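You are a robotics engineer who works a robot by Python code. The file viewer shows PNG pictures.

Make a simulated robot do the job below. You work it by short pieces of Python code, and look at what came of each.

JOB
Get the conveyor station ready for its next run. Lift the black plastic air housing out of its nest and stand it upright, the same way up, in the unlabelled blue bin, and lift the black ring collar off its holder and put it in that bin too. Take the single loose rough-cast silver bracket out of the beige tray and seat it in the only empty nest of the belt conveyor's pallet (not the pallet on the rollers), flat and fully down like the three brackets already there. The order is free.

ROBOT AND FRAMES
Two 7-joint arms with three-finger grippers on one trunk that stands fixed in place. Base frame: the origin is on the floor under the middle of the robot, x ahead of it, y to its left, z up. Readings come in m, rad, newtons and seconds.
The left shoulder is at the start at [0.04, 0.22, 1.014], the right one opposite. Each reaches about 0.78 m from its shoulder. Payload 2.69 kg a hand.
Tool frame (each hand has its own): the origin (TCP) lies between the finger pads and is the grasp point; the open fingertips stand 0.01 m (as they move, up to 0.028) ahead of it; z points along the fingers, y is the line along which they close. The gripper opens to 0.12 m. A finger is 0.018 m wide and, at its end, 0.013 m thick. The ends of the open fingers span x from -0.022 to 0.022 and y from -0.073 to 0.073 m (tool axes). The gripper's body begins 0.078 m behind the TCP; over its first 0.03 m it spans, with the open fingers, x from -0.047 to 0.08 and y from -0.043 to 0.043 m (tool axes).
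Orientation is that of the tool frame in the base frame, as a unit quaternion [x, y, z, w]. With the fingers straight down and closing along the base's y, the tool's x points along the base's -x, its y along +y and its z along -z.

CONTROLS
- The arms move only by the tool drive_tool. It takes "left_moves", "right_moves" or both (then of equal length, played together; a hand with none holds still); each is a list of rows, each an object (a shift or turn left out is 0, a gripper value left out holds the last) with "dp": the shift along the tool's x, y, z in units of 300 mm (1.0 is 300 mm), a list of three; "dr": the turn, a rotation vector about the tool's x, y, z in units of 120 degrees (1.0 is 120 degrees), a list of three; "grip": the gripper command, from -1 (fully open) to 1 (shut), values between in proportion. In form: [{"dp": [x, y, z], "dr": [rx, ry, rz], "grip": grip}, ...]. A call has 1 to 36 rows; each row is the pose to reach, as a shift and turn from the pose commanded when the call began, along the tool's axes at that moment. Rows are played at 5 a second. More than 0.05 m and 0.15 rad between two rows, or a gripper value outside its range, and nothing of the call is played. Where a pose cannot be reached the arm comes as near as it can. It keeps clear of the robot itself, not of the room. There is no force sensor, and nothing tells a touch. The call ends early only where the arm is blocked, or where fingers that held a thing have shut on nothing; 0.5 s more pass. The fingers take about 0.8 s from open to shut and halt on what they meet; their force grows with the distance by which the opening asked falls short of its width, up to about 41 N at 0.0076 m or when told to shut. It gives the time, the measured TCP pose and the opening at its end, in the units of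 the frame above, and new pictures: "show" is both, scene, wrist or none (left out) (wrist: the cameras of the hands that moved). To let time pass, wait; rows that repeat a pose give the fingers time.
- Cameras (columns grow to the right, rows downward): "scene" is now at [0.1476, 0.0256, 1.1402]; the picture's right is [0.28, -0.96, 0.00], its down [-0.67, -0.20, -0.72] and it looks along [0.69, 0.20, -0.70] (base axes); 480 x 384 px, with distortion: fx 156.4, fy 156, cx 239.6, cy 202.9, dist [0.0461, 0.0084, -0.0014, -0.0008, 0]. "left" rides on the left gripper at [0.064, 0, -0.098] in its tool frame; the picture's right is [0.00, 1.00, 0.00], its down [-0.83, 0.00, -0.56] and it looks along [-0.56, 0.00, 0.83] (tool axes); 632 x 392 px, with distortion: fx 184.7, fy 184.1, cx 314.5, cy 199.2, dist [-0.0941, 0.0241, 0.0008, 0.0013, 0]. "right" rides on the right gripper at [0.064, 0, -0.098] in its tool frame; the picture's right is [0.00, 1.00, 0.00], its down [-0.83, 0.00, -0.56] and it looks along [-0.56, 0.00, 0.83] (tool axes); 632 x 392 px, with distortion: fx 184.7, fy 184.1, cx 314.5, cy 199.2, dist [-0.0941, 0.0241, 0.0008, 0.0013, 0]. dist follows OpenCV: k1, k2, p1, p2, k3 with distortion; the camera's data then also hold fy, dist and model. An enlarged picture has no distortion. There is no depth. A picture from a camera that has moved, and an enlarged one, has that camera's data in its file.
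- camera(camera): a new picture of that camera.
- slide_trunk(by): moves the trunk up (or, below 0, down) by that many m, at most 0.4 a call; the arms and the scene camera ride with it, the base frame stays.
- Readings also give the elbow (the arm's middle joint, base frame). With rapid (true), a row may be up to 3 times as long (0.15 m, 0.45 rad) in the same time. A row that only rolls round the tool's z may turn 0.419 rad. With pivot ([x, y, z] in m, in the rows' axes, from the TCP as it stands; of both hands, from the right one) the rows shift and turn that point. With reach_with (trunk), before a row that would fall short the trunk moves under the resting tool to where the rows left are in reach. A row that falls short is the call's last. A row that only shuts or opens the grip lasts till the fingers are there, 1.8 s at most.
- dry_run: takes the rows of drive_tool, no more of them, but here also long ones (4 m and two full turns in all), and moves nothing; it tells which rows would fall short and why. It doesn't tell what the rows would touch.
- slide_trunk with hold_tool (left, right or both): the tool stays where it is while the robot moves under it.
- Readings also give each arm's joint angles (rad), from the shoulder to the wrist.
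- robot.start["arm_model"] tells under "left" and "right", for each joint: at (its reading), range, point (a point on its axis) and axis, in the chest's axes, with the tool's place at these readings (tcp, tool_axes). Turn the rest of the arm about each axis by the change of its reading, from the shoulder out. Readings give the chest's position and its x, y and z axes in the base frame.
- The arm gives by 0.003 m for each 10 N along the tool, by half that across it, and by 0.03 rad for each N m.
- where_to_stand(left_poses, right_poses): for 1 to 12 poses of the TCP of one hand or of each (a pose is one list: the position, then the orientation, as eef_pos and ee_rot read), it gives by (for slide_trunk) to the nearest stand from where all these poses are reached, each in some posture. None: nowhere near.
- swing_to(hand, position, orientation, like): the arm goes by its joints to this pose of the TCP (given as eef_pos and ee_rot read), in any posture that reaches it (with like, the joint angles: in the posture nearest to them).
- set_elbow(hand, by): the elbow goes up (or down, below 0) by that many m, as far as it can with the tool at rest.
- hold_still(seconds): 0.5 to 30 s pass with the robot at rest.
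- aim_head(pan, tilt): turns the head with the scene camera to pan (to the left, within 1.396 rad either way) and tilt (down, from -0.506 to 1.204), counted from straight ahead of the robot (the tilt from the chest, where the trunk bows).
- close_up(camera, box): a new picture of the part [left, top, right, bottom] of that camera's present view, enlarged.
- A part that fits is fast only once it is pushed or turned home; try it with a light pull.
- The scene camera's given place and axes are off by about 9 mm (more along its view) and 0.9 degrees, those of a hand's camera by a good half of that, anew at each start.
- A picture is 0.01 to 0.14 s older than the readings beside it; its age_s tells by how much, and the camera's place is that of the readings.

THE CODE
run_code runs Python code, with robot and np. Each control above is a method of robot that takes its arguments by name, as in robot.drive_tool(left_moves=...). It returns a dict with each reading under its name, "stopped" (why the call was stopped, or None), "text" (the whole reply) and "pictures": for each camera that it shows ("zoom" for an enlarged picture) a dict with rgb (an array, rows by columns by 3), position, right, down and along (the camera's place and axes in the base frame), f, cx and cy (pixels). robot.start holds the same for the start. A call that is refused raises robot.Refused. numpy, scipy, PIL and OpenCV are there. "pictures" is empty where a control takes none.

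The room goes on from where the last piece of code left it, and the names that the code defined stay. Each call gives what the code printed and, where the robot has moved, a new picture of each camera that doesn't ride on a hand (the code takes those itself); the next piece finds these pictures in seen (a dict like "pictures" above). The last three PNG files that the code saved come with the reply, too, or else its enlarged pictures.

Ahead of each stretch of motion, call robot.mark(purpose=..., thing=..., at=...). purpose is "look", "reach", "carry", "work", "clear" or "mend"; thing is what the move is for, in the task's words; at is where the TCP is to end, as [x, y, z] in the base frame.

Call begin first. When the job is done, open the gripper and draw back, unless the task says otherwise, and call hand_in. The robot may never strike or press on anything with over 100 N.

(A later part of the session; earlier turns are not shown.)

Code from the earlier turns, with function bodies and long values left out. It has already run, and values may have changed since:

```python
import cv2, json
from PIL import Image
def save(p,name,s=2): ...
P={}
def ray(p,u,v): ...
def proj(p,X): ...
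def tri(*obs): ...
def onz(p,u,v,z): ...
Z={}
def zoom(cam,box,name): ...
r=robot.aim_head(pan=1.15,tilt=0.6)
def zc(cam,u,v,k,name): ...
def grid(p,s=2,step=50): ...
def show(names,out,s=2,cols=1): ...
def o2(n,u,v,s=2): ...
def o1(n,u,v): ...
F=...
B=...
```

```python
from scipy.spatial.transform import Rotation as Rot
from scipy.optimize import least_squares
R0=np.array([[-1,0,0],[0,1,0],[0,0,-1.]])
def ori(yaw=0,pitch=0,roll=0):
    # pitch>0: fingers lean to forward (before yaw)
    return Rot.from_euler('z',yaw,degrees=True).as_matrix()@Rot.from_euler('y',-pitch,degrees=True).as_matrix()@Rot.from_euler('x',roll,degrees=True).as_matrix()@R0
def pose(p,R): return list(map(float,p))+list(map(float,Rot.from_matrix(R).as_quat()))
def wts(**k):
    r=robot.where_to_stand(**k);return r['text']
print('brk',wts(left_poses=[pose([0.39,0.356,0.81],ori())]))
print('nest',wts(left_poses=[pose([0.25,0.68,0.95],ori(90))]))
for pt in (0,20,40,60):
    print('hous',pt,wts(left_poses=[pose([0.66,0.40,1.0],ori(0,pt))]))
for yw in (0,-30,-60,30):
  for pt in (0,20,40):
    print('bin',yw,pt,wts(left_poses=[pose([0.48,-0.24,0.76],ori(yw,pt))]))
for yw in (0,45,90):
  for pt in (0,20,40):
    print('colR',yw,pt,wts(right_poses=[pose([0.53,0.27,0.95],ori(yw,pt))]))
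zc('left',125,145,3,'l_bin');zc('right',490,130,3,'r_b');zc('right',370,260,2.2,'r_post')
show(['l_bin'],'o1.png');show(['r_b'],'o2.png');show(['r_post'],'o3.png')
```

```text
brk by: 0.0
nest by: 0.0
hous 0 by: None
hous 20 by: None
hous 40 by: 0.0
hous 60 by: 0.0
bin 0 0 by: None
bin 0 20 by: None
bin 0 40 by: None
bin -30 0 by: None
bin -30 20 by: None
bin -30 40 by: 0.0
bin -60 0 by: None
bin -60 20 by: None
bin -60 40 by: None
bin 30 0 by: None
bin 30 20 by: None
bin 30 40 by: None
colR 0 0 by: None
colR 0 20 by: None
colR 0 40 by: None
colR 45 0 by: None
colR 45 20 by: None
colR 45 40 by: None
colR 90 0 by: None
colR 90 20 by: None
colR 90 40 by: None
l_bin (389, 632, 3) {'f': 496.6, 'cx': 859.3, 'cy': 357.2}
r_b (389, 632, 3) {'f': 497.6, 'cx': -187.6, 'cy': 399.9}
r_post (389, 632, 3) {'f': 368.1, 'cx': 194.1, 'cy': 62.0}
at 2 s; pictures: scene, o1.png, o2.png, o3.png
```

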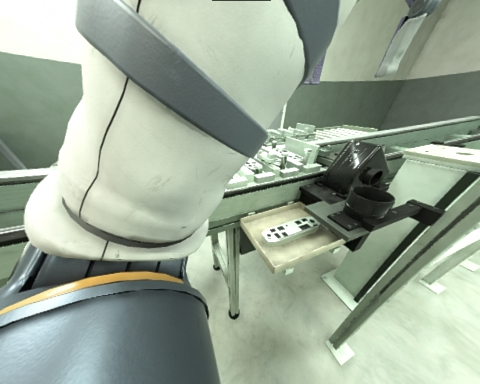

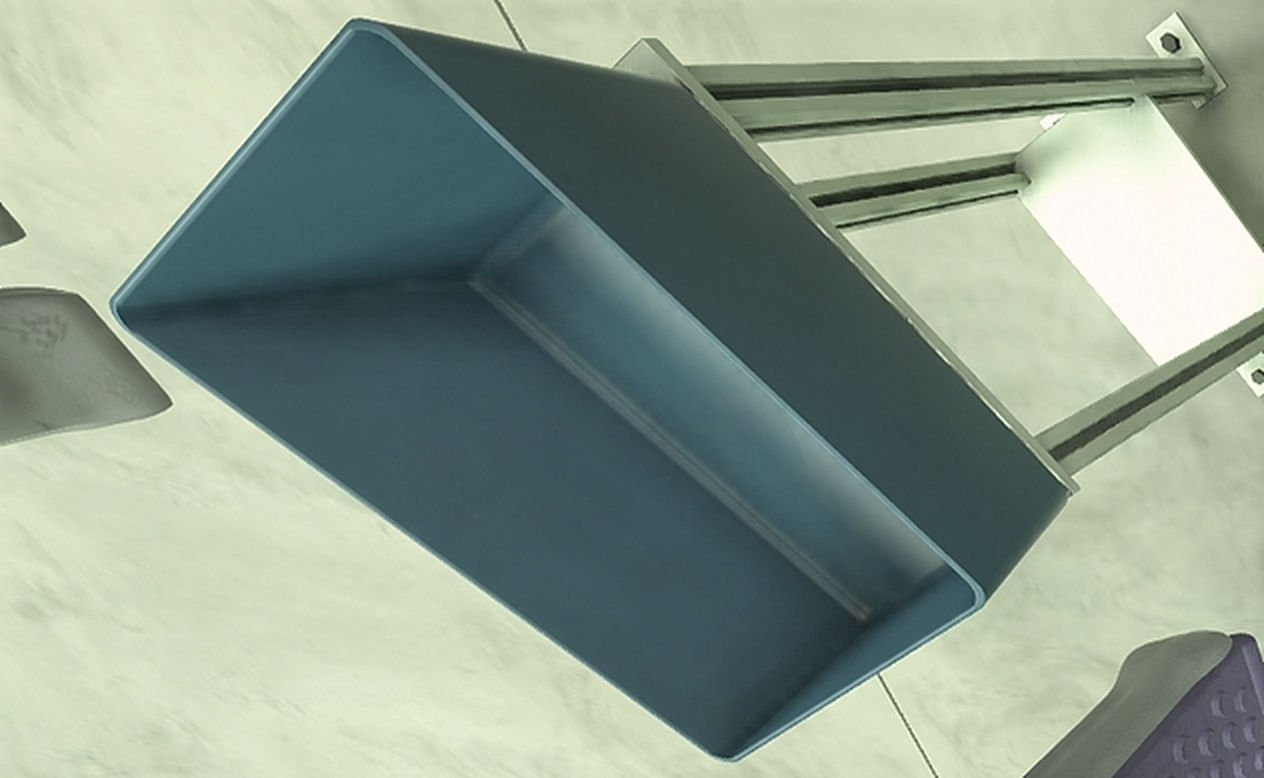

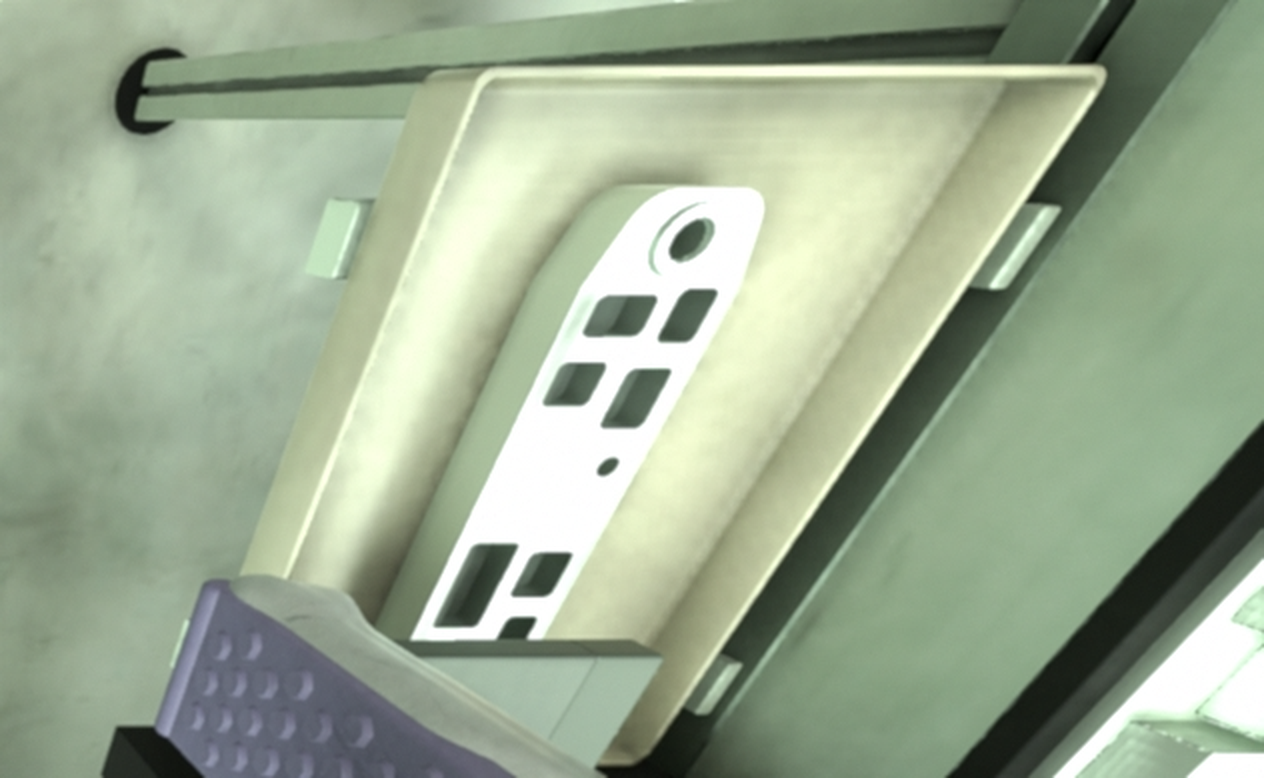

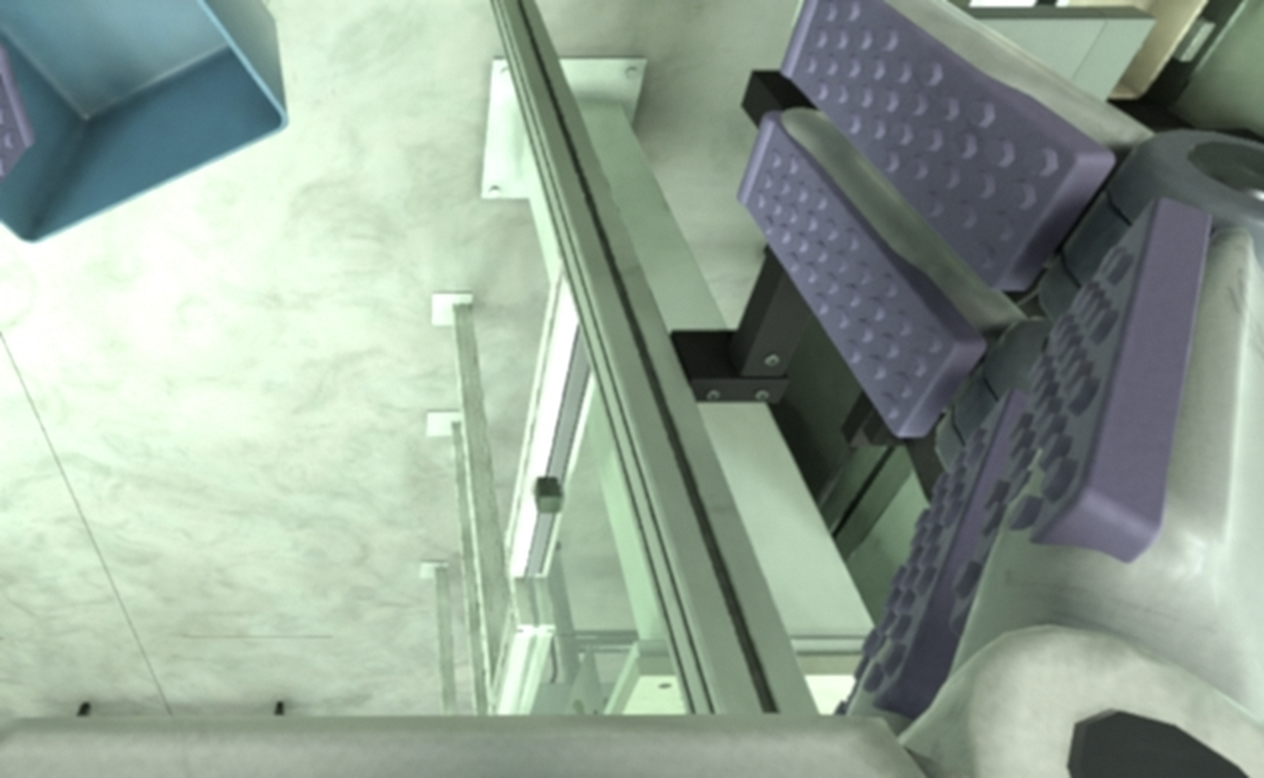

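```python
def camof(n):
    return 'left' if n[0]=='l' or n in('a','b') else 'right' if n[0]=='r' else 'scene'
CAL={c:np.zeros(6) for c in('scene','left','right')}
def getp(n): return Z[n] if n in Z else P[n]
def corr(n,cal=None):
    p=dict(getp(n));c=(cal or CAL)[camof(n)]
    M=np.stack([p['right'],p['down'],p['along']],1);U,_,Vt=np.linalg.svd(M);M=U@Vt
    p['position']=np.array(p['position'])+M@c[:3];M=M@Rot.from_rotvec(c[3:]).as_matrix()
    p['right'],p['down'],p['along']=M.T;return p
def ob(n,u,v,s=2): return (corr(n),(u+.5)/s-.5,(v+.5)/s-.5)
def T(*obs): return tri(*[ob(*o) for o in obs])
def onpl(o,ax,val):
    a,d=ray(*ob(*o));return (a+d*(val-a[ax])/d[ax]).round(4)
F={
'bhole':[('l_b',625,183),('s_b',120,285,1),('s1_b',234,449),('r_b',690,239)],
'bsmall':[('l_b',661,440),('s_b',210,162,1),('s1_b',444,330),('r_b',608,466)],
'wash':[('l_hc',868,654),('s_h',317,134),('s1_h',491,103)],
'scr':[('l_hc',738,256),('s_c',205,315),('s1_h',320,488)],
'scrA':[('l_hc',389,55),('s_c',474,538),('s1_h',483,730)],
'scrB':[('l_hc',516,55),('s_c',302,508),('s1_h',353,647)],
'scrC':[('l_b',305,712),('s_c',432,583),('s1_h',434,748)],
'scrD':[('l_b',440,712),('s_c',255,551),('s1_h',310,662)],
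'scrE':[('l_hc',397,447),('s_c',787,191),('s1_h',884,587),('r_post',772,360)],
'scrF':[('l_hc',408,502),('s_c',816,145),('r_post',762,395)],
'scrG':[('l_hc',338,502),('s_c',915,157),('r_post',713,395)],
'scrH':[('l_hc',946,183),('s1_h',119,426)],
'plc':[('l_b',649,631),('r_b',661,657),('s1_b',661,98)],
'nl':[('s_bin',268,315,1),('l_bin',361,22),('r_bin',591,86)],
'fl':[('s_bin',70,53,1),('l_bin',980,601),('r_bin',964,583)],
'fr':[('s_bin',227,31,1),('l_bin',726,759),('r_bin',680,715)],
'nr':[('l_bin',113,305),('r_bin',262,337)],
'bnr':[('s_bin',338,281,1),('l_bin',472,284),('r_bin',476,291)],
'bfr':[('s_bin',181,104,1),('l_bin',866,617),('r_bin',744,579)],
'ft1':[('l_bin',1171,43),('r_bin',875,47),('scene',599,700)],
'ft2':[('l_bin',1258,376),('r_bin',910,335)],
'tabc':[('l_bin',648,39),('r_bin',690,80),('s_bin',193,353,1)],
}
def nrm(o):
    n,u,v=o[:3];s=o[3] if len(o)>3 else 2
    p=dict(getp(n));p.update(position=np.zeros(3),right=np.array([1.,0,0]),down=np.array([0,1.,0]),along=np.array([0,0,1.]))
    return ray(p,(u+.5)/s-.5,(v+.5)/s-.5)[1]
LOOSE={'nl','fl','fr','nr','bnr','bfr','ft1','ft2'}
def BA(F,extra=None,verbose=True):
    keys=list(F);X0=np.array([T(*F[k])[0] for k in keys]);cams=list(CAL)
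    O=[(i,o[0],nrm(o),(4 if k in LOOSE else 1)*max(0.0012,0.5/getp(o[0])['f'])) for i,k in enumerate(keys) for o in F[k]]
    names={o[1] for o in O}
    sg={'scene':[.006,.006,.009]+[.01]*3,'left':[.0035,.0035,.005]+[.006]*3,'right':[.0035,.0035,.005]+[.006]*3}
    def res(x):
        cal={c:x[6*i:6*i+6] for i,c in enumerate(cams)};X=x[18:].reshape(-1,3)
        pp={n:corr(n,cal) for n in names};r=[]
        for i,n,d,s in O:
            p=pp[n];v=np.array([p['right'],p['down'],p['along']])@(X[i]-p['position']);r+=list((v/np.linalg.norm(v)-d)/s)
        for c in cams:r+=list(cal[c]/sg[c])
        if extra:r+=list(extra(dict(zip(keys,X))))
        return np.array(r)
    s=least_squares(res,np.r_[np.concatenate([CAL[c] for c in cams]),X0.ravel()],loss='soft_l1',f_scale=2,x_scale=0.01)
    cov=np.linalg.pinv(s.jac.T@s.jac);sd=np.sqrt(np.diag(cov))
    for i,c in enumerate(cams):CAL[c]=s.x[6*i:6*i+6].copy();print(c,CAL[c].round(4),sd[6*i:6*i+6].round(4))
    X=dict(zip(keys,s.x[18:].reshape(-1,3)));r=res(s.x)
    if verbose:
        for i,k in enumerate(keys):print(k,X[k].round(4),[(O[j][1],round(float(np.linalg.norm(r[3*j:3*j+3])),1)) for j in range(len(O)) if O[j][0]==i])
    return X
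def ex(X): return [(X['ft1'][2]-0.01)/.005,(X['ft2'][2]-0.01)/.005,(X['nl'][2]-X['fl'][2])/.002,(X['nl'][2]-X['fr'][2])/.002,(X['nl'][2]-X['nr'][2])/.002,(X['bnr'][2]-X['bfr'][2])/.002]
X=BA(F,ex)
```

```text
scene [ 0.0004  0.0097  0.0023  0.003   0.0023 -0.0089] [0.0014 0.0025 0.0022 0.0031 0.0035 0.0025]
left [-0.0027  0.0013  0.0003  0.001  -0.0062 -0.0042] [0.0031 0.0027 0.0028 0.0034 0.0036 0.0031]
right [ 0.0017  0.0026  0.0008 -0.0051  0.0022  0.0015] [0.0022 0.0025 0.0028 0.0035 0.0037 0.0032]
bhole [0.315  0.352  0.8083] [('l_b', 0.2), ('s_b', 0.6), ('s1_b', 0.7), ('r_b', 0.2)]
bsmall [0.392  0.3682 0.8066] [('l_b', 0.3), ('s_b', 0.4), ('s1_b', 0.5), ('r_b', 0.3)]
wash [0.6459 0.4118 1.0205] [('l_hc', 0.0), ('s_h', 0.2), ('s1_h', 0.2)]
scr [0.5779 0.3773 0.8779] [('l_hc', 0.2), ('s_c', 0.1), ('s1_h', 0.4)]
scrA [0.486  0.2438 0.8838] [('l_hc', 0.2), ('s_c', 0.1), ('s1_h', 0.4)]
scrB [0.4861 0.2901 0.8836] [('l_hc', 0.2), ('s_c', 0.1), ('s1_h', 0.1)]
scrC [0.4648 0.244  0.8839] [('l_b', 0.1), ('s_c', 0.9), ('s1_h', 0.9)]
scrD [0.465  0.2901 0.884 ] [('l_b', 0.2), ('s_c', 0.3), ('s1_h', 0.3)]
scrE [0.6663 0.2298 0.8976] [('l_hc', 0.3), ('s_c', 0.1), ('s1_h', 0.5), ('r_post', 0.3)]
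scrF [0.6987 0.232  0.8993] [('l_hc', 0.2), ('s_c', 0.4), ('r_post', 0.3)]
scrG [0.6986 0.1999 0.8994] [('l_hc', 0.1), ('s_c', 0.3), ('r_post', 0.2)]
scrH [0.5454 0.4582 0.8746] [('l_hc', 0.1), ('s1_h', 0.1)]
plc [0.441  0.3614 0.8725] [('l_b', 0.3), ('r_b', 0.7), ('s1_b', 0.9)]
nl [ 0.3064 -0.2237  0.7818] [('s_bin', 0.3), ('l_bin', 0.2), ('r_bin', 0.2)]
fl [ 0.5649 -0.0828  0.7819] [('s_bin', 0.4), ('l_bin', 0.5), ('r_bin', 0.4)]
fr [ 0.6727 -0.2846  0.7818] [('s_bin', 0.2), ('l_bin', 0.1), ('r_bin', 0.1)]
nr [ 0.4146 -0.4247  0.7818] [('l_bin', 0.5), ('r_bin', 0.3)]
bnr [ 0.4253 -0.3976  0.6556] [('s_bin', 0.4), ('l_bin', 0.3), ('r_bin', 0.1)]
bfr [ 0.6453 -0.2781  0.6557] [('s_bin', 0.7), ('l_bin', 0.5), ('r_bin', 0.3)]
ft1 [ 0.3071 -0.2596  0.0099] [('l_bin', 0.2), ('r_bin', 0.2), ('scene', 0.3)]
ft2 [ 0.6518 -0.2578  0.0101] [('l_bin', 0.2), ('r_bin', 0.2)]
tabc [ 0.3107 -0.2362  0.6448] [('l_bin', 0.2), ('r_bin', 0.2), ('s_bin', 0.2)]
at 2 s; pictures: none, as the robot has not moved
```

```python
print('hous top sil', onpl(('l_hc',695,675),2,1.02),onpl(('l_hc',974,675),2,1.02), onpl(('l_hc',830,700),2,1.025))
print('knee', onpl(('l_hc',677,345),0,0.595),onpl(('l_hc',935,345),0,0.595))
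for nm,u,v in [('top',520,110),('top2',535,125),('knee',480,420),('farsh',783,385),('farlow',782,540),('spout',692,487),('sp top',690,385),('sp bot',695,582)]:
    print(nm,onpl(('s_h',u,v),1,0.358),onpl(('s_h',u,v),1,0.335))
for nm,u,v in [('topL',255,92),('kneeL',205,590),('botL',250,725)]:
    print(nm,onpl(('s_h',u,v),1,0.44))
print('clip',onpl(('s_h',562,103),1,0.37),onpl(('s_h',562,103),1,0.40),T(('s_h',562,105),('l_hc',752,755)))
print('bot near',onpl(('s_c',100,272),2,0.872),onpl(('s_c',250,290),2,0.872))
print('nest blocks',[onpl(('l_hc',u,v),2,0.885) for u,v in [(643,265),(670,265),(724,262),(724,283),(871,260),(871,281),(952,265),(926,265),(638,598),(668,598)]])
print('far block',T(('l_hc',638,598),('s_h',877,545)), onpl(('s_h',800,570),1,0.345), onpl(('s_h',843,527),1,0.345))
# collar rim
rimL=[(447,167),(326,262),(570,265),(447,365),(360,195),(535,195),(360,335),(535,335)]
def fitcirc(obs,x0):
    def res(x):
        r=[]
        for o in obs:
            a,d=ray(*ob(*o));q=a+d*(x[2]-a[2])/d[2];r.append(np.hypot(*(q[:2]-x[:2]))-x[3])
        return r
    s=least_squares(res,x0);return s.x.round(4),np.round(s.fun,4)
print(fitcirc([('l_hc',u,v) for u,v in rimL]+[('s_c',264,205),('s_c',621,172),('s_c',455,117),('s_c',420,262),('s_c',330,137),('s_c',570,130),('s_c',560,238),('s_c',310,250)],[.53,.27,.95,.04]))
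print('holder screw',onpl(('l_hc',454,225),0,0.536))
print('tray rim', T(('l_b',322,8),('r_b',485,70)), T(('r_b',1102,69),('left',762,104),('scene',166,456)))
print('tray floor',T(('l_b',940,15),('r_b',1003,82)),T(('l_b',835,750),('s1_b',592,115)))
print('plate', T(('l_b',649,620),('r_b',634,641),('s1_b',651,146)), T(('l_b',245,636),('s_c',478,696)))
print('brk', [onpl(('l_b',u,v),2,0.806) for u,v in [(625,126),(540,235),(708,240),(541,610),(686,640)]], 'far hole',onpl(('s1_b',745,278),2,0.809),onpl(('s_b',342,62,1),2,0.809),'far end',onpl(('s1_b',790,258),2,0.806))
print('brk bottom',onpl(('s1_b',500,521),1,0.325),onpl(('r_b',470,415),1,0.325))
print('post', onpl(('r_bin',1183,365),2,0.005),onpl(('r_bin',1208,362),2,0.005),onpl(('r_bin',1183,400),2,0.005), onpl(('r_post',672,333),2,0.87), T(('r_post',672,333),('l_hc',323,420)))
```

```text
hous top sil [0.6582 0.3534 1.02  ] [0.658  0.4501 1.02  ] [0.665  0.4002 1.025 ]
knee [0.595  0.3506 0.9155] [0.595  0.4519 0.9157]
top [0.6588 0.358  1.0267] [0.6233 0.335  1.034 ]
top2 [0.6643 0.358  1.0225] [0.6284 0.335  1.03  ]
knee [0.6118 0.358  0.9661] [0.5795 0.335  0.9775]
farsh [0.7831 0.358  0.928 ] [0.7391 0.335  0.942 ]
farlow [0.7676 0.358  0.8827] [0.7246 0.335  0.8998]
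spout [0.7132 0.358  0.9174] [0.6739 0.335  0.9321]
sp top [0.722  0.358  0.9446] [0.6821 0.335  0.9575]
sp bot [0.7054 0.358  0.8907] [0.6666 0.335  0.9073]
topL [0.6619 0.44   1.0255]
kneeL [0.5848 0.44   0.9224]
botL [0.5843 0.44   0.8839]
clip [0.6984 0.37   1.0211] [0.7465 0.4    1.0115] (array([0.7086, 0.3768, 1.0184]), [0.0003, 0.0003])
bot near [0.6035 0.4318 0.872 ] [0.6065 0.3817 0.872 ]
nest blocks [array([0.5776, 0.3378, 0.885 ]), array([0.5776, 0.3488, 0.885 ]), array([0.5762, 0.3707, 0.885 ]), array([0.5866, 0.3713, 0.885 ]), array([0.5753, 0.4303, 0.885 ]), array([0.5857, 0.4316, 0.885 ]), array([0.5778, 0.4635, 0.885 ]), array([0.5778, 0.4529, 0.885 ]), array([0.7823, 0.3386, 0.885 ]), array([0.7823, 0.3539, 0.885 ])]
far block (array([0.8006, 0.3386, 0.8711]), [0.0011, 0.0011]) [0.7533 0.345  0.879 ] [0.7897 0.345  0.8811]
(array([0.5398, 0.268 , 0.9446, 0.0422]), array([-0.0009, -0.0005,  0.0002, -0.0006, -0.0016,  0.0015,  0.0013,
       -0.002 , -0.0009,  0.0001, -0.0001, -0.0001,  0.0016,  0.0002,
        0.0012,  0.0007]))
holder screw [0.536  0.2678 0.9204]
tray rim (array([0.2696, 0.2585, 0.8088]), [0.0011, 0.0011]) (array([0.2673, 0.4527, 0.8099]), [0.0004, 0.0012, 0.0009])
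tray floor (array([0.2706, 0.4526, 0.7842]), [0.0004, 0.0004]) (array([0.5222, 0.4535, 0.7837]), [0.0014, 0.0014])
plate (array([0.4415, 0.3622, 0.8583]), [0.0003, 0.0008, 0.001]) (array([0.4428, 0.2236, 0.8719]), [0.0006, 0.0006])
brk [array([0.3   , 0.3516, 0.806 ]), array([0.3292, 0.3246, 0.806 ]), array([0.3309, 0.3806, 0.806 ]), array([0.4531, 0.325 , 0.806 ]), array([0.4651, 0.3826, 0.806 ])] far hole [0.4795 0.3499 0.809 ] [0.4793 0.3498 0.809 ] far end [0.5011 0.3537 0.806 ]
brk bottom [0.3819 0.325  0.7805] [0.3785 0.325  0.783 ]
post [0.6978 0.1389 0.005 ] [0.6932 0.1754 0.005 ] [0.7519 0.1428 0.005 ] [0.6734 0.1771 0.87  ] (array([0.6887, 0.1851, 0.8561]), [0.0008, 0.0008])
at 2 s; pictures: none, as the robot has not moved
```

```python
import time
AM=robot.start['arm_model']
S=dict(r) if 'left_eef_pos' in r else dict(robot.start)
def chest(S_=None):
    S_=S_ or S
    return np.array(S_['chest position']),np.array(S_['chest axes']).T
def fk(h,q,ch=None):
    m=AM[h];cp,cR=ch or chest();R=np.eye(3);t=np.zeros(3);pts=[];axs=[]
    for i in range(7):
        a=np.array(m['axis'][i]);a=a/np.linalg.norm(a);p=np.array(m['point'][i])
        pts.append(cp+cR@(R@p+t));axs.append(cR@R@a)
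        Ri=cv2.Rodrigues(a*(q[i]-m['at'][i]))[0];t=R@(p-Ri@p)+t;R=R@Ri
    return cp+cR@(R@np.array(m['tcp'])+t),cR@R@np.array(m['tool_axes']).T,np.array(pts),np.array(axs)
def ik(h,p,R,q0,ch=None,w=0.002):
    lo,hi=np.array(AM[h]['range']).T;q0=np.clip(q0,lo+1e-3,hi-1e-3)
    def res(q):
        a,b,_,_=fk(h,q,ch);return np.r_[a-p,0.3*Rot.from_matrix(b@R.T).as_rotvec(),w*(q-q0)]
    def jac(q):
        a,b,pts,ax=fk(h,q,ch);return np.vstack([np.cross(ax,a-pts).T,0.3*ax.T,w*np.eye(7)])
    s=least_squares(res,q0,jac,bounds=(lo,hi),max_nfev=80);return s.x,np.linalg.norm(s.fun[:6])
def cur(h,S_=None):
    S_=S_ or S
    return np.array(S_[h+'_eef_pos']),Rot.from_quat(S_[h+'_ee_rot']).as_matrix()
print(fk('left',S['left_joint angles'])[0],fk('left',S['left_joint angles'])[2].round(3))
p0,Rl=cur('left')
for y,L in [(-.06,[(460,371),(473,416),(368,485),(400,524)]),(.06,[(853,332),(837,381),(985,428),(945,487),(828,403),(815,441),(928,518),(893,553)])]:
    print([(Rl.T@(onpl(('left',u,v),1,p0[1]+y)-p0)).round(4).tolist() for u,v in L])
print('prox',[(Rl.T@(onpl(('left',u,v),0,p0[0]-0.022)-p0)).round(4).tolist() for u,v in [(1003,450),(965,597),(1040,440)]])
t=time.time()
for z in (1.0,0.9,0.8,0.7):
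    lo,hi=0.7,1.05;by=None
    for i in range(6):
        m=(lo+hi)/2;b=robot.where_to_stand(left_poses=[pose([m,0.22,z],ori(0,90))])['by']
        if b is None:hi=m
        else:lo=m;by=b
    print(z,round(lo,3),by,time.time()-t)
```

```text
[0.38339083 0.32599352 1.16752012] [[0.04  0.154 1.015]
 [0.04  0.22  1.015]
 [0.085 0.2   1.087]
 [0.201 0.177 1.255]
 [0.263 0.211 1.312]
 [0.384 0.326 1.388]
 [0.384 0.326 1.333]]
[[0.0055, -0.06, 0.0038], [-0.0126, -0.06, 0.0037], [0.0067, -0.0599, -0.0473], [-0.0091, -0.0599, -0.0451]]
[[0.0211, 0.06, -0.0011], [0.0046, 0.06, -0.0013], [0.0233, 0.0601, -0.049], [0.0078, 0.0601, -0.0489], [-0.0043, 0.06, -0.0006], [-0.0203, 0.06, -0.0008], [-0.001, 0.0601, -0.0497], [-0.017, 0.0601, -0.0476]]
prox [[0.022, 0.0604, -0.0535], [0.022, 0.0341, -0.0783], [0.022, 0.0699, -0.051]]
1.0 0.809 -0.1 0.23990797996520996
0.9 0.826 -0.2 0.4692702293395996
0.8 0.853 -0.3 0.7015523910522461
0.7 0.864 -0.3 0.9405109882354736
at 2 s; pictures: scene
```

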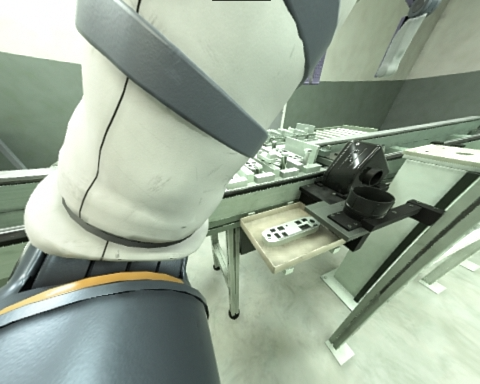

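```python
zc('right',580,190,3,'r_n');zc('scene',265,165,5,'s1_n');zc('left',440,150,3,'l_n3')
show(['r_n'],'o1.png');show(['s1_n'],'o2.png',2);show(['l_n3'],'o3.png')
```

```text
r_n (389, 632, 3) {'f': 500.7, 'cx': -283.7, 'cy': 222.9}
s1_n (384, 480, 3) {'f': 787.8, 'cx': 113.5, 'cy': 380.5}
l_n3 (389, 632, 3) {'f': 501.1, 'cx': -54.4, 'cy': 342.0}
at 2 s; pictures: o1.png, o2.png, o3.png
```

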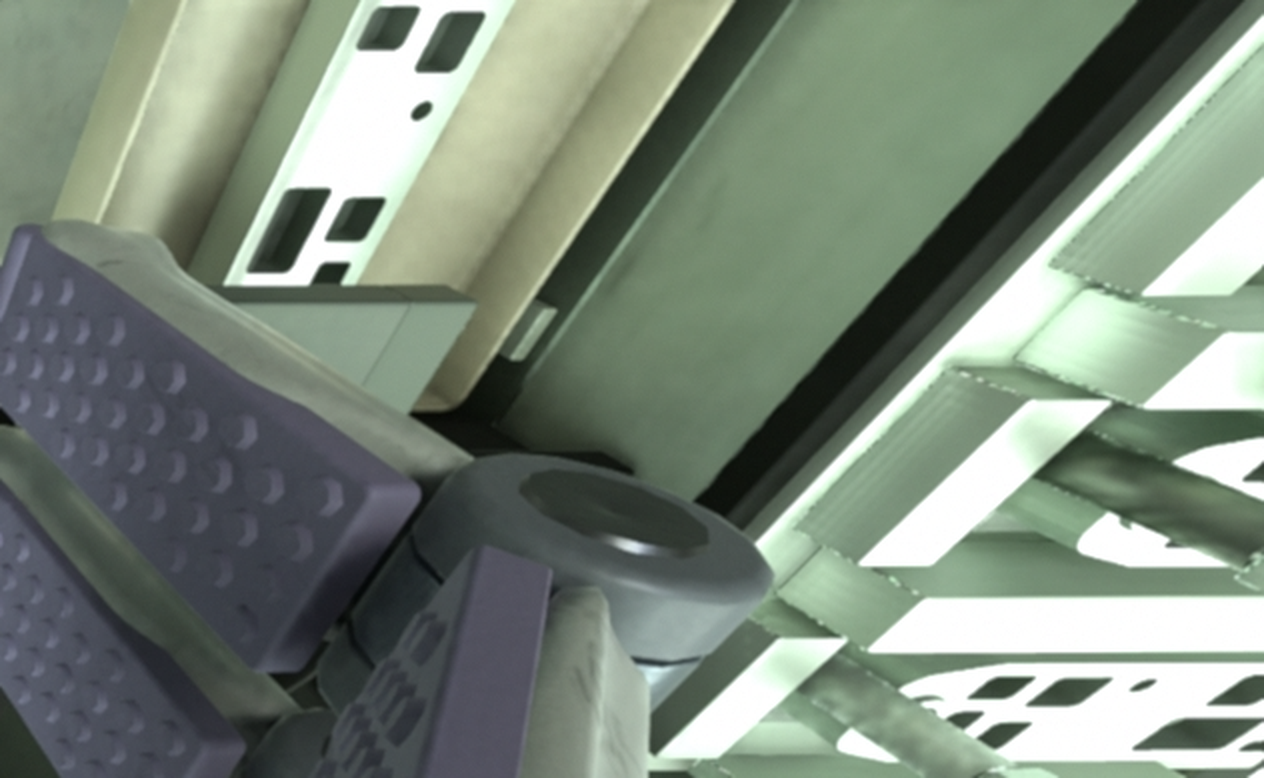

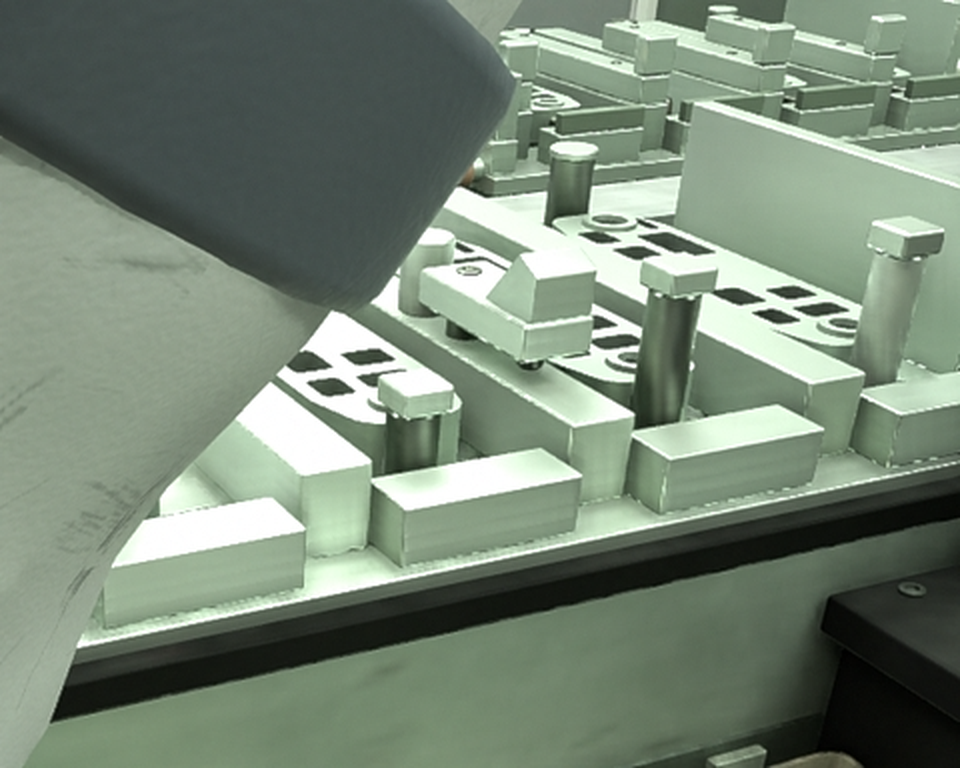

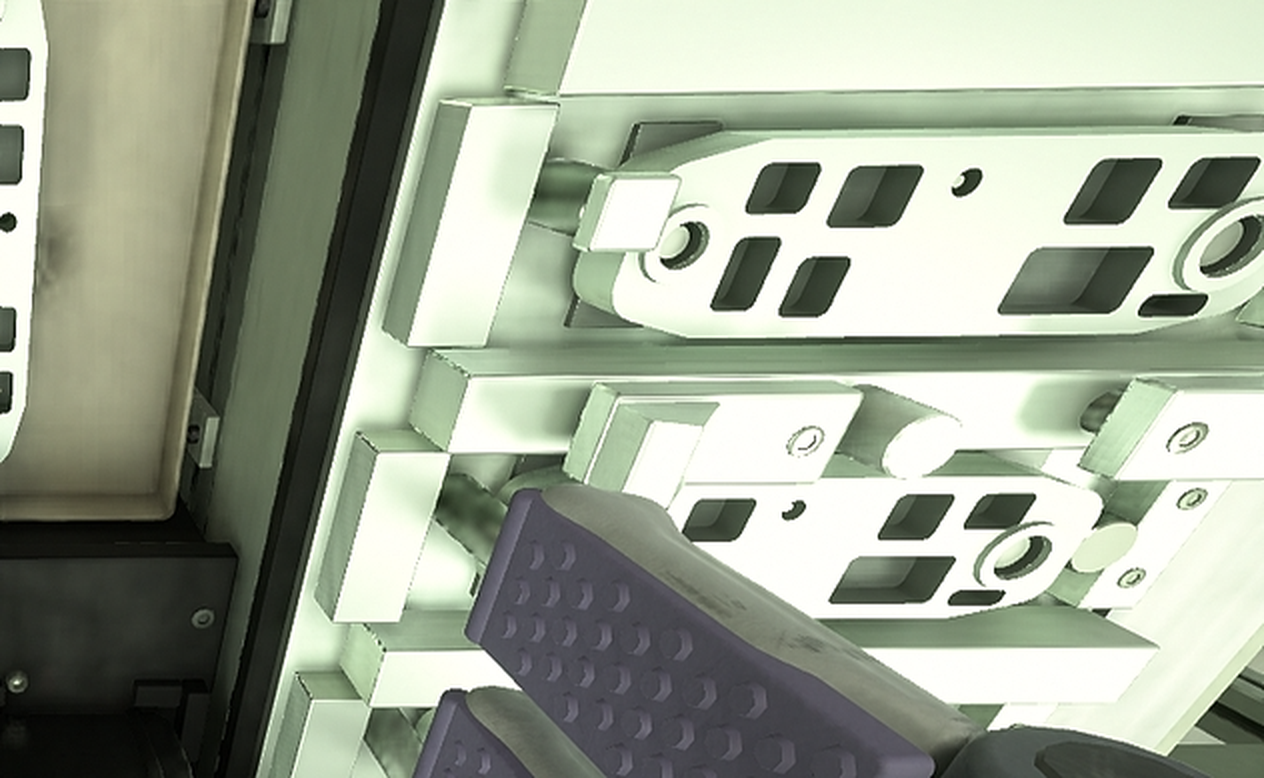

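```python
F.update({
'blk2a':[('l_n3',471,106),('s1_n',405,511)],
'blk2b':[('l_n3',408,346),('s1_n',581,475),('r_n',1143,295)],
'blk2c':[('l_n3',485,345),('s1_n',541,449),('r_n',1231,294)],
'div2a':[('l_n3',470,376),('s1_n',571,427),('r_n',1227,333)],
'div2b':[('l_n3',448,452),('s1_n',634,417),('r_n',1144,408)],
'blk3a':[('l_n3',377,452),('s1_n',669,459),('r_n',1028,402)],
'blk3b':[('l_n3',334,622),('s1_n',824,428),('r_n',860,566)],
'div1a':[('l_n',183,476),('s1_n',304,474)],
'div1b':[('l_n',153,583),('s1_n',371,461)],
'clampscr':[('l_n3',804,440),('s1_n',469,270)],
'cap2':[('l_n3',589,249),('s1_n',453,390)],
})
X=BA(F,ex)
zt=X['div1a'][2]
print('div0',onpl(('l_n',380,55),2,zt),onpl(('l_n',1200,40),2,zt))
print('div1 far',onpl(('l_n',1240,460),2,zt),onpl(('l_n',1178,570),2,zt))
print('floor',onpl(('l_n',128,475),1,X['div1a'][1]),onpl(('l_n',102,582),1,X['div1a'][1]))
for z in (0.955,0.96,0.965,0.97):
    a,b=onpl(('l_n2',307,357),2,z),onpl(('l_n2',945,358),2,z);print(z,a,b,np.linalg.norm(a-b),onpl(('l_n2',600,233),2,z-.003),onpl(('l_n2',600,462),2,z-.003))
```

```text
scene [ 0.0003  0.0096  0.002   0.0035  0.0021 -0.0093] [0.0014 0.0025 0.0022 0.0029 0.0034 0.0025]
left [-0.0023  0.0014  0.0002  0.0011 -0.007  -0.0041] [0.003  0.0026 0.0028 0.0032 0.0034 0.0031]
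right [ 0.0029  0.0024  0.0004 -0.0059  0.0008  0.0012] [0.0018 0.0024 0.0027 0.0032 0.0032 0.0031]
bhole [0.3149 0.3521 0.8087] [('l_b', 0.2), ('s_b', 0.7), ('s1_b', 0.6), ('r_b', 0.1)]
bsmall [0.3919 0.3683 0.8071] [('l_b', 0.2), ('s_b', 0.4), ('s1_b', 0.3), ('r_b', 0.3)]
wash [0.645  0.4115 1.0213] [('l_hc', 0.0), ('s_h', 0.2), ('s1_h', 0.2)]
scr [0.5774 0.3772 0.8787] [('l_hc', 0.3), ('s_c', 0.1), ('s1_h', 0.5)]
scrA [0.4857 0.2439 0.8844] [('l_hc', 0.3), ('s_c', 0.1), ('s1_h', 0.4)]
scrB [0.4858 0.2902 0.8842] [('l_hc', 0.2), ('s_c', 0.2), ('s1_h', 0.1)]
scrC [0.4646 0.2441 0.8845] [('l_b', 0.1), ('s_c', 0.9), ('s1_h', 0.9)]
scrD [0.4648 0.2902 0.8846] [('l_b', 0.1), ('s_c', 0.3), ('s1_h', 0.3)]
scrE [0.6656 0.2299 0.8984] [('l_hc', 0.3), ('s_c', 0.1), ('s1_h', 0.6), ('r_post', 0.4)]
scrF [0.6979 0.2321 0.9001] [('l_hc', 0.2), ('s_c', 0.4), ('r_post', 0.2)]
scrG [0.6978 0.2    0.9003] [('l_hc', 0.1), ('s_c', 0.2), ('r_post', 0.2)]
scrH [0.545  0.458  0.8755] [('l_hc', 0.0), ('s1_h', 0.0)]
plc [0.4408 0.3614 0.8731] [('l_b', 0.3), ('r_b', 0.7), ('s1_b', 1.1)]
nl [ 0.3062 -0.2229  0.783 ] [('s_bin', 0.3), ('l_bin', 0.2), ('r_bin', 0.1)]
fl [ 0.5643 -0.0823  0.7831] [('s_bin', 0.4), ('l_bin', 0.5), ('r_bin', 0.4)]
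fr [ 0.672  -0.2838  0.783 ] [('s_bin', 0.2), ('l_bin', 0.1), ('r_bin', 0.1)]
nr [ 0.4142 -0.4239  0.783 ] [('l_bin', 0.5), ('r_bin', 0.3)]
bnr [ 0.4249 -0.3966  0.6572] [('s_bin', 0.4), ('l_bin', 0.3), ('r_bin', 0.2)]
bfr [ 0.6446 -0.2774  0.6573] [('s_bin', 0.7), ('l_bin', 0.6), ('r_bin', 0.3)]
ft1 [ 0.3072 -0.2601  0.01  ] [('l_bin', 0.1), ('r_bin', 0.2), ('scene', 0.3)]
ft2 [ 0.6521 -0.2586  0.0101] [('l_bin', 0.3), ('r_bin', 0.3)]
tabc [ 0.3106 -0.2354  0.6464] [('l_bin', 0.2), ('r_bin', 0.2), ('s_bin', 0.2)]
blk2a [0.3425 0.4884 0.9302] [('l_n3', 0.3), ('s1_n', 0.4)]
blk2b [0.4103 0.4888 0.9309] [('l_n3', 0.2), ('s1_n', 0.2), ('r_n', 0.2)]
blk2c [0.4101 0.5135 0.931 ] [('l_n3', 0.2), ('s1_n', 0.6), ('r_n', 0.7)]
div2a [0.4174 0.5068 0.9402] [('l_n3', 0.3), ('s1_n', 0.6), ('r_n', 0.3)]
div2b [0.4431 0.5072 0.9401] [('l_n3', 0.3), ('s1_n', 0.7), ('r_n', 0.4)]
blk3a [0.4465 0.4882 0.9307] [('l_n3', 0.3), ('s1_n', 0.6), ('r_n', 0.7)]
blk3b [0.5142 0.4891 0.9312] [('l_n3', 0.4), ('s1_n', 0.5), ('r_n', 0.2)]
div1a [0.3138 0.5054 0.9411] [('l_n', 0.2), ('s1_n', 0.3)]
div1b [0.339  0.5066 0.9409] [('l_n', 0.0), ('s1_n', 0.0)]
clampscr [0.4295 0.5994 0.9668] [('l_n3', 0.0), ('s1_n', 0.1)]
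cap2 [0.377  0.5213 0.9543] [('l_n3', 0.2), ('s1_n', 0.3)]
div0 [0.2352 0.5204 0.9411] [0.2343 0.7037 0.9411]
div1 far [0.312  0.7881 0.9411] [0.3375 0.7955 0.9411]
floor [0.3128 0.5054 0.9122] [0.3401 0.5054 0.9149]
0.955 [0.3757 0.5471 0.955 ] [0.3767 0.7044 0.955 ] 0.15730317860742674 [0.3492 0.6067 0.952 ] [0.4023 0.6369 0.952 ]
0.96 [0.3748 0.5435 0.96  ] [0.3758 0.6983 0.96  ] 0.1548032299404635 [0.3487 0.6022 0.957 ] [0.401  0.6318 0.957 ]
0.965 [0.3739 0.5399 0.965 ] [0.3749 0.6921 0.965 ] 0.15220328511566364 [0.3482 0.5977 0.962 ] [0.3997 0.6268 0.962 ]
0.97 [0.373  0.5363 0.97  ] [0.374 0.686 0.97 ] 0.14970333997610077 [0.3478 0.5931 0.967 ] [0.3983 0.6218 0.967 ]
at 2 s; pictures: none, as the robot has not moved
```

```python
from scipy.spatial.transform import Slerp
from scipy.interpolate import PchipInterpolator
def g_of(o): return float(np.clip(1-o/0.06,-1,1))
def path(h,wps,step=0.03,rstep=0.1,n=None,start=None):
    p0,Rr=start or cur(h)
    ps=np.array([p0]+[w[0] for w in wps],float);Rs=Rot.from_matrix([Rr]+[w[1] for w in wps])
    d=[max(np.linalg.norm(ps[i+1]-ps[i])/step,(Rs[i].inv()*Rs[i+1]).magnitude()/rstep,1e-3)*(wps[i][3] if len(wps[i])>3 else 1) for i in range(len(wps))]
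    s=np.r_[0,np.cumsum(d)];n=n or max(2,int(np.ceil(s[-1]))+2)
    v=np.ones(n)
    if n>=5: v[0]=v[-1]=.35;v[1]=v[-2]=.75
    t=np.minimum(np.cumsum(v)/v.sum()*s[-1],s[-1])
    pp=PchipInterpolator(s,ps)(t);RR=Slerp(s,Rs)(t).as_matrix()
    os_=[w[2] if len(w)>2 else None for w in wps];gg=[None]*n
    if any(o is not None for o in os_):
        oo=[S[h+'_opening']]
        for o in os_: oo.append(oo[-1] if o is None else o)
        gg=np.interp(t,s,oo)
    return list(zip(pp,RR,gg))
def rows(h,pl):
    p0,Rr=cur(h);out=[]
    for p,R,g in pl:
        d={'dp':(Rr.T@(p-p0)/0.3).tolist(),'dr':(Rot.from_matrix(Rr.T@R).as_rotvec()/np.radians(120)).tolist()}
        if g is not None:d['grip']=g_of(g)
        out.append(d)
    return out
def st(r,hs=('left',)):
    global S
    S={**S,**{k:v for k,v in r.items() if k!='pictures'}}
    print('t',S['time_s'],'stopped',r.get('stopped'),'chest',S['chest position'],S['chest axes'][0])
    for h in hs:
        p,R=cur(h);print(h,p,'x',R[:,0].round(3),'z',R[:,2].round(3),'open',S[h+'_opening'],'q',S[h+'_joint angles'],'elb',S[h+'_elbow'])
def go(h,wps,**k):
    r=robot.drive_tool(**{h+'_moves':rows(h,path(h,wps,**k))});st(r,(h,));return r
def dry(h,wps,**k):
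    rw=rows(h,path(h,wps,**k));print(len(rw),robot.dry_run(**{h+'_moves':rw})['text'])
def grip(h,g):
    r=robot.drive_tool(**{h+'_moves':[{'grip':g}]});st(r,(h,));return r
def snap(cam,name):
    P[name]=robot.camera(camera=cam)['pictures'][cam];return P[name]
W=[([0.398,0.3525,0.885],ori(0),0.082)]
dry('left',W)
dry('left',W+[([0.398,0.3525,0.822],ori(0)),([0.33,0.35,0.86],ori(0)),([0.31,0.35,1.05],ori(0)),([0.275,0.64,1.05],ori(90)),([0.275,0.64,0.965],ori(90))],n=36)
```

```text
12 every row is in reach
36 left hand would fall short: row 15, 16, 17, 18, 19, 20, 21, 22 (row 15: the arm would meet the robot's body; short by 0.005 m and 0.0 rad; another posture of the arm reaches the last pose; with reach_with the robot looks for a place from which the rows are in reach)
at 2 s; pictures: scene
```

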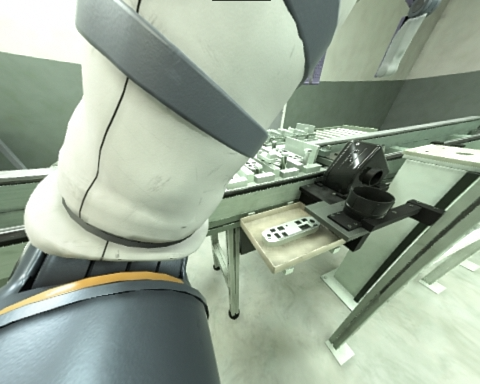

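```python
W2=W+[([0.398,0.3525,0.822],ori(0)),([0.33,0.35,0.86],ori(0)),([0.31,0.35,1.05],ori(0)),([0.275,0.64,1.05],ori(90)),([0.275,0.64,0.965],ori(90))]
q=np.array(S['left_joint angles'])
for i,(p,R,g) in enumerate(path('left',W2,n=36)):
    q,e=ik('left',p,R,q)
    if i%2==0: print(i+1,p.round(3),q.round(2),round(e,4),fk('left',q)[2][3].round(3))
def family(h,p,R,ch=None,N=40,seed=0):
    rng=np.random.default_rng(seed);lo,hi=np.array(AM[h]['range']).T;out=[]
    for i in range(N):
        q,e=ik(h,np.array(p),R,rng.uniform(lo,hi),ch,w=1e-4)
        if e<1.5e-3:
            el=fk(h,q,ch)[2][3]
            if all(np.abs(q-o[0]).max()>0.25 for o in out): out.append((q,el))
    out.sort(key=lambda o:-o[1][2])
    for q,el in out:print('  ',q.round(2).tolist(),el.round(3),'margin',round(min((q-lo).min(),(hi-q).min()),2))
    return out
for p,R in [([0.398,0.3525,0.885],ori(0)),([0.32,0.35,1.04],ori(0)),([0.275,0.64,0.965],ori(90))]:
    print(p);family('left',p,R)
```

```text
1 [0.384 0.329 1.154] [ 2.96 -0.26 -1.15  1.08  0.66 -1.95 -0.79] 0.0 [0.202 0.17  1.254]
3 [0.389 0.338 1.095] [ 2.92 -0.33 -1.13  1.34  0.68 -1.76 -0.88] 0.0 [0.209 0.149 1.243]
5 [0.394 0.345 1.027] [ 2.85 -0.37 -1.09  1.54  0.74 -1.56 -0.95] 0.0 [0.222 0.137 1.229]
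7 [0.397 0.351 0.959] [ 2.77 -0.39 -1.03  1.7   0.82 -1.38 -1.02] 0.0 [0.239 0.133 1.211]
9 [0.398 0.352 0.89 ] [ 2.68 -0.37 -0.96  1.8   0.93 -1.21 -1.09] 0.0 [0.258 0.136 1.191]
11 [0.398 0.352 0.822] [ 2.57 -0.34 -0.88  1.85  1.05 -1.04 -1.16] 0.0 [0.279 0.143 1.166]
13 [0.334 0.35  0.854] [ 2.73 -0.4  -0.91  2.11  1.01 -1.03 -1.3 ] 0.0 [0.247 0.127 1.2  ]
15 [0.321 0.35  0.921] [ 2.95 -0.4  -0.91  2.08  0.77 -1.12 -1.16] 0.0 [0.203 0.127 1.24 ]
17 [0.315 0.35  1.01 ] [ 2.97 -0.4  -1.11  1.84  0.67 -1.46 -1.14] 0.0155 [0.195 0.13  1.246]
19 [0.31 0.35 1.05] [ 2.97 -0.4  -1.21  1.73  0.64 -1.61 -1.13] 0.0171 [0.193 0.131 1.248]
21 [0.303 0.369 1.05 ] [ 2.97 -0.4  -1.25  1.76  0.64 -1.58 -0.95] 0.0058 [0.192 0.131 1.249]
23 [0.296 0.413 1.05 ] [ 2.92 -0.3  -1.33  1.71  0.64 -1.56 -0.81] 0.0 [0.205 0.16  1.249]
25 [0.29  0.472 1.05 ] [ 2.87 -0.12 -1.41  1.57  0.65 -1.57 -0.66] 0.0 [0.218 0.212 1.247]
27 [0.284 0.535 1.05 ] [ 2.83  0.08 -1.47  1.35  0.67 -1.61 -0.48] 0.0 [0.224 0.273 1.236]
29 [0.279 0.59  1.05 ] [ 2.79  0.29 -1.52  1.08  0.71 -1.69 -0.25] 0.0 [0.219 0.332 1.218]
31 [0.276 0.629 1.05 ] [ 2.77  0.47 -1.56  0.82  0.75 -1.77  0.01] 0.0 [0.206 0.378 1.197]
33 [0.275 0.64  1.047] [ 2.76  0.53 -1.57  0.74  0.78 -1.79  0.21] 0.0 [0.202 0.392 1.188]
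35 [0.275 0.64  0.98 ] [ 2.66  0.46 -1.5   1.03  0.82 -1.58  0.1 ] 0.0 [0.228 0.375 1.178]
[0.398, 0.3525, 0.885]
   [2.97, -0.04, -0.5, 1.8, 0.37, -0.9, -0.66] [0.212 0.221 1.252] margin 0.0
   [2.79, -0.28, -0.79, 1.8, -2.37, 1.07, 2.17] [0.244 0.16  1.216] margin 0.13
   [2.97, 0.98, 0.5, 1.8, -1.1, -1.35, 0.49] [0.152 0.454 1.152] margin 0.0
   [-0.22, 2.13, -2.57, 1.8, -1.14, -1.39, 0.51] [0.152 0.459 1.141] margin 0.0
   [2.8, 1.09, 0.77, 1.8, 1.92, 1.49, -2.59] [0.155 0.47  1.117] margin 0.17
   [2.67, 1.14, 0.96, 1.8, -1.28, -1.57, 0.57] [0.157 0.475 1.097] margin 0.3
   [2.58, 1.16, 1.07, 1.8, 1.83, 1.61, -2.56] [0.159 0.478 1.087] margin 0.39
   [-0.59, 1.97, -2.04, 1.8, -1.32, -1.62, 0.59] [0.16  0.478 1.084] margin 0.38
   [2.37, 1.19, 1.34, 1.8, -1.38, -1.7, 0.61] [0.164 0.481 1.065] margin 0.31
   [2.19, 1.2, 1.57, 1.8, 1.71, 1.77, -2.52] [0.168 0.482 1.047] margin 0.23
   [2.07, 1.2, 1.72, 1.8, -1.46, -1.82, 0.62] [0.171 0.481 1.036] margin 0.19
   [-1.11, 1.95, -1.37, 1.8, -1.47, -1.84, 0.63] [0.172 0.481 1.032] margin 0.04
   [1.89, 1.18, 1.95, 1.8, 1.63, 1.89, -2.51] [0.176 0.48  1.018] margin 0.11
   [1.66, 1.13, 2.24, 1.8, 1.55, 2.01, -2.51] [0.185 0.474 0.992] margin 0.0
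   [1.66, 1.13, 2.24, 1.8, -1.59, -2.01, 0.63] [0.185 0.474 0.992] margin 0.0
[0.32, 0.35, 1.04]
   [0.22, 2.12, -2.52, 1.79, -0.92, -1.82, 0.53] [0.087 0.459 1.177] margin 0.05
   [-0.0, 2.02, -2.19, 1.79, -1.0, -1.96, 0.63] [0.109 0.473 1.145] margin 0.05
[0.275, 0.64, 0.965]
   [2.97, 0.54, -1.11, 1.08, 0.28, -1.37, 0.36] [0.174 0.391 1.212] margin 0.0
   [2.96, 0.53, -1.12, 1.08, -2.85, 1.37, -2.79] [0.176 0.39  1.211] margin 0.01
   [0.11, 2.43, 2.39, 1.08, -0.3, -1.38, 0.67] [0.113 0.425 1.211] margin 0.13
   [2.82, 0.49, -1.27, 1.08, 0.53, -1.43, 0.22] [0.202 0.38  1.199] margin 0.14
   [0.24, 2.31, 2.57, 1.08, 2.56, 1.44, -2.32] [0.088 0.445 1.196] margin 0.0
   [0.24, 2.31, 2.57, 1.08, -0.58, -1.44, 0.82] [0.088 0.445 1.196] margin 0.0
   [2.72, 0.46, -1.39, 1.08, -2.44, 1.49, -3.0] [0.219 0.375 1.186] margin 0.0
at 2 s; pictures: none, as the robot has not moved
```

```python
print('near post',onpl(('l_n',490,180),0,0.2745),onpl(('l_n',423,241),1,0.521),'far post',onpl(('b',577,73,1),0,0.2745))
print('pins',onpl(('l_n',433,291),2,0.934),onpl(('l_n',1080,290),2,0.934),onpl(('l_n',781,199),2,0.936))
W2=W+[([0.398,0.3525,0.822],ori(0)),([0.395,0.3525,0.856],ori(0)),([0.328,0.36,0.862],ori(0)),([0.328,0.375,0.93],ori(0)),([0.36,0.40,1.03],ori(10)),([0.33,0.50,1.06],ori(50)),([0.275,0.64,1.05],ori(90)),([0.275,0.64,0.965],ori(90))]
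rw=rows('left',[(np.array(w[0]),w[1],None) for w in W2]);print(robot.dry_run(left_moves=rw)['text'])
```

```text
near post [0.2745 0.4892 1.0348] [0.2727 0.521  0.9779] far post [0.2745 0.7594 0.9539]
pins [0.275  0.5587 0.934 ] [0.276  0.7233 0.934 ] [0.2588 0.6333 0.936 ]
every row is in reach
at 2 s; pictures: scene
```

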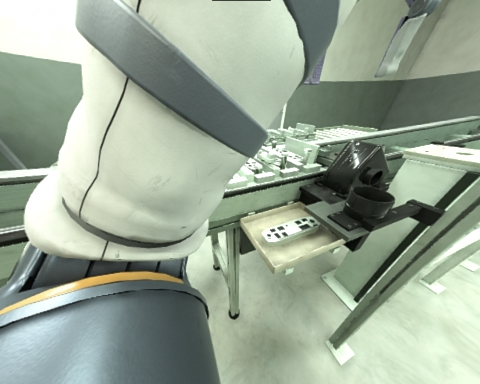

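```python
robot.mark(purpose='reach',thing='loose silver bracket',at=[0.398,0.3525,0.823])
r=go('left',[([0.398,0.3525,0.86],ori(0),0.078)])
snap('left','l1');save(P['l1'],'o1.png',2)
zc('left',316,150,2,'l1_b');zc('right',490,140,4,'r1_b');zc('scene',290,220,6,'s2_b')
show(['l1_b'],'o2.png');show(['r1_b','s2_b'],'o3.png')
```

```text
t 4.5 stopped None chest [0.0216, 0.0001, 1.0223] [0.9328, 0.0, -0.3604]
left [0.4011 0.3518 0.8584] x [-1.  0.  0.] z [ 0.     0.002 -1.   ] open 0.0792 q [2.667, -0.333, -0.871, 1.82, 0.93, -1.093, -1.079] elb [0.2645, 0.1457, 1.1904]
l1_b (389, 632, 3) {'f': 333.5, 'cx': 314.5, 'cy': 294.7}
r1_b (389, 632, 3) {'f': 652.0, 'cx': -349.0, 'cy': 423.1}
s2_b (384, 480, 3) {'f': 938.2, 'cx': -58.3, 'cy': 89.5}
at 5 s; pictures: scene, s2_b.png, o2.png, o3.png
```

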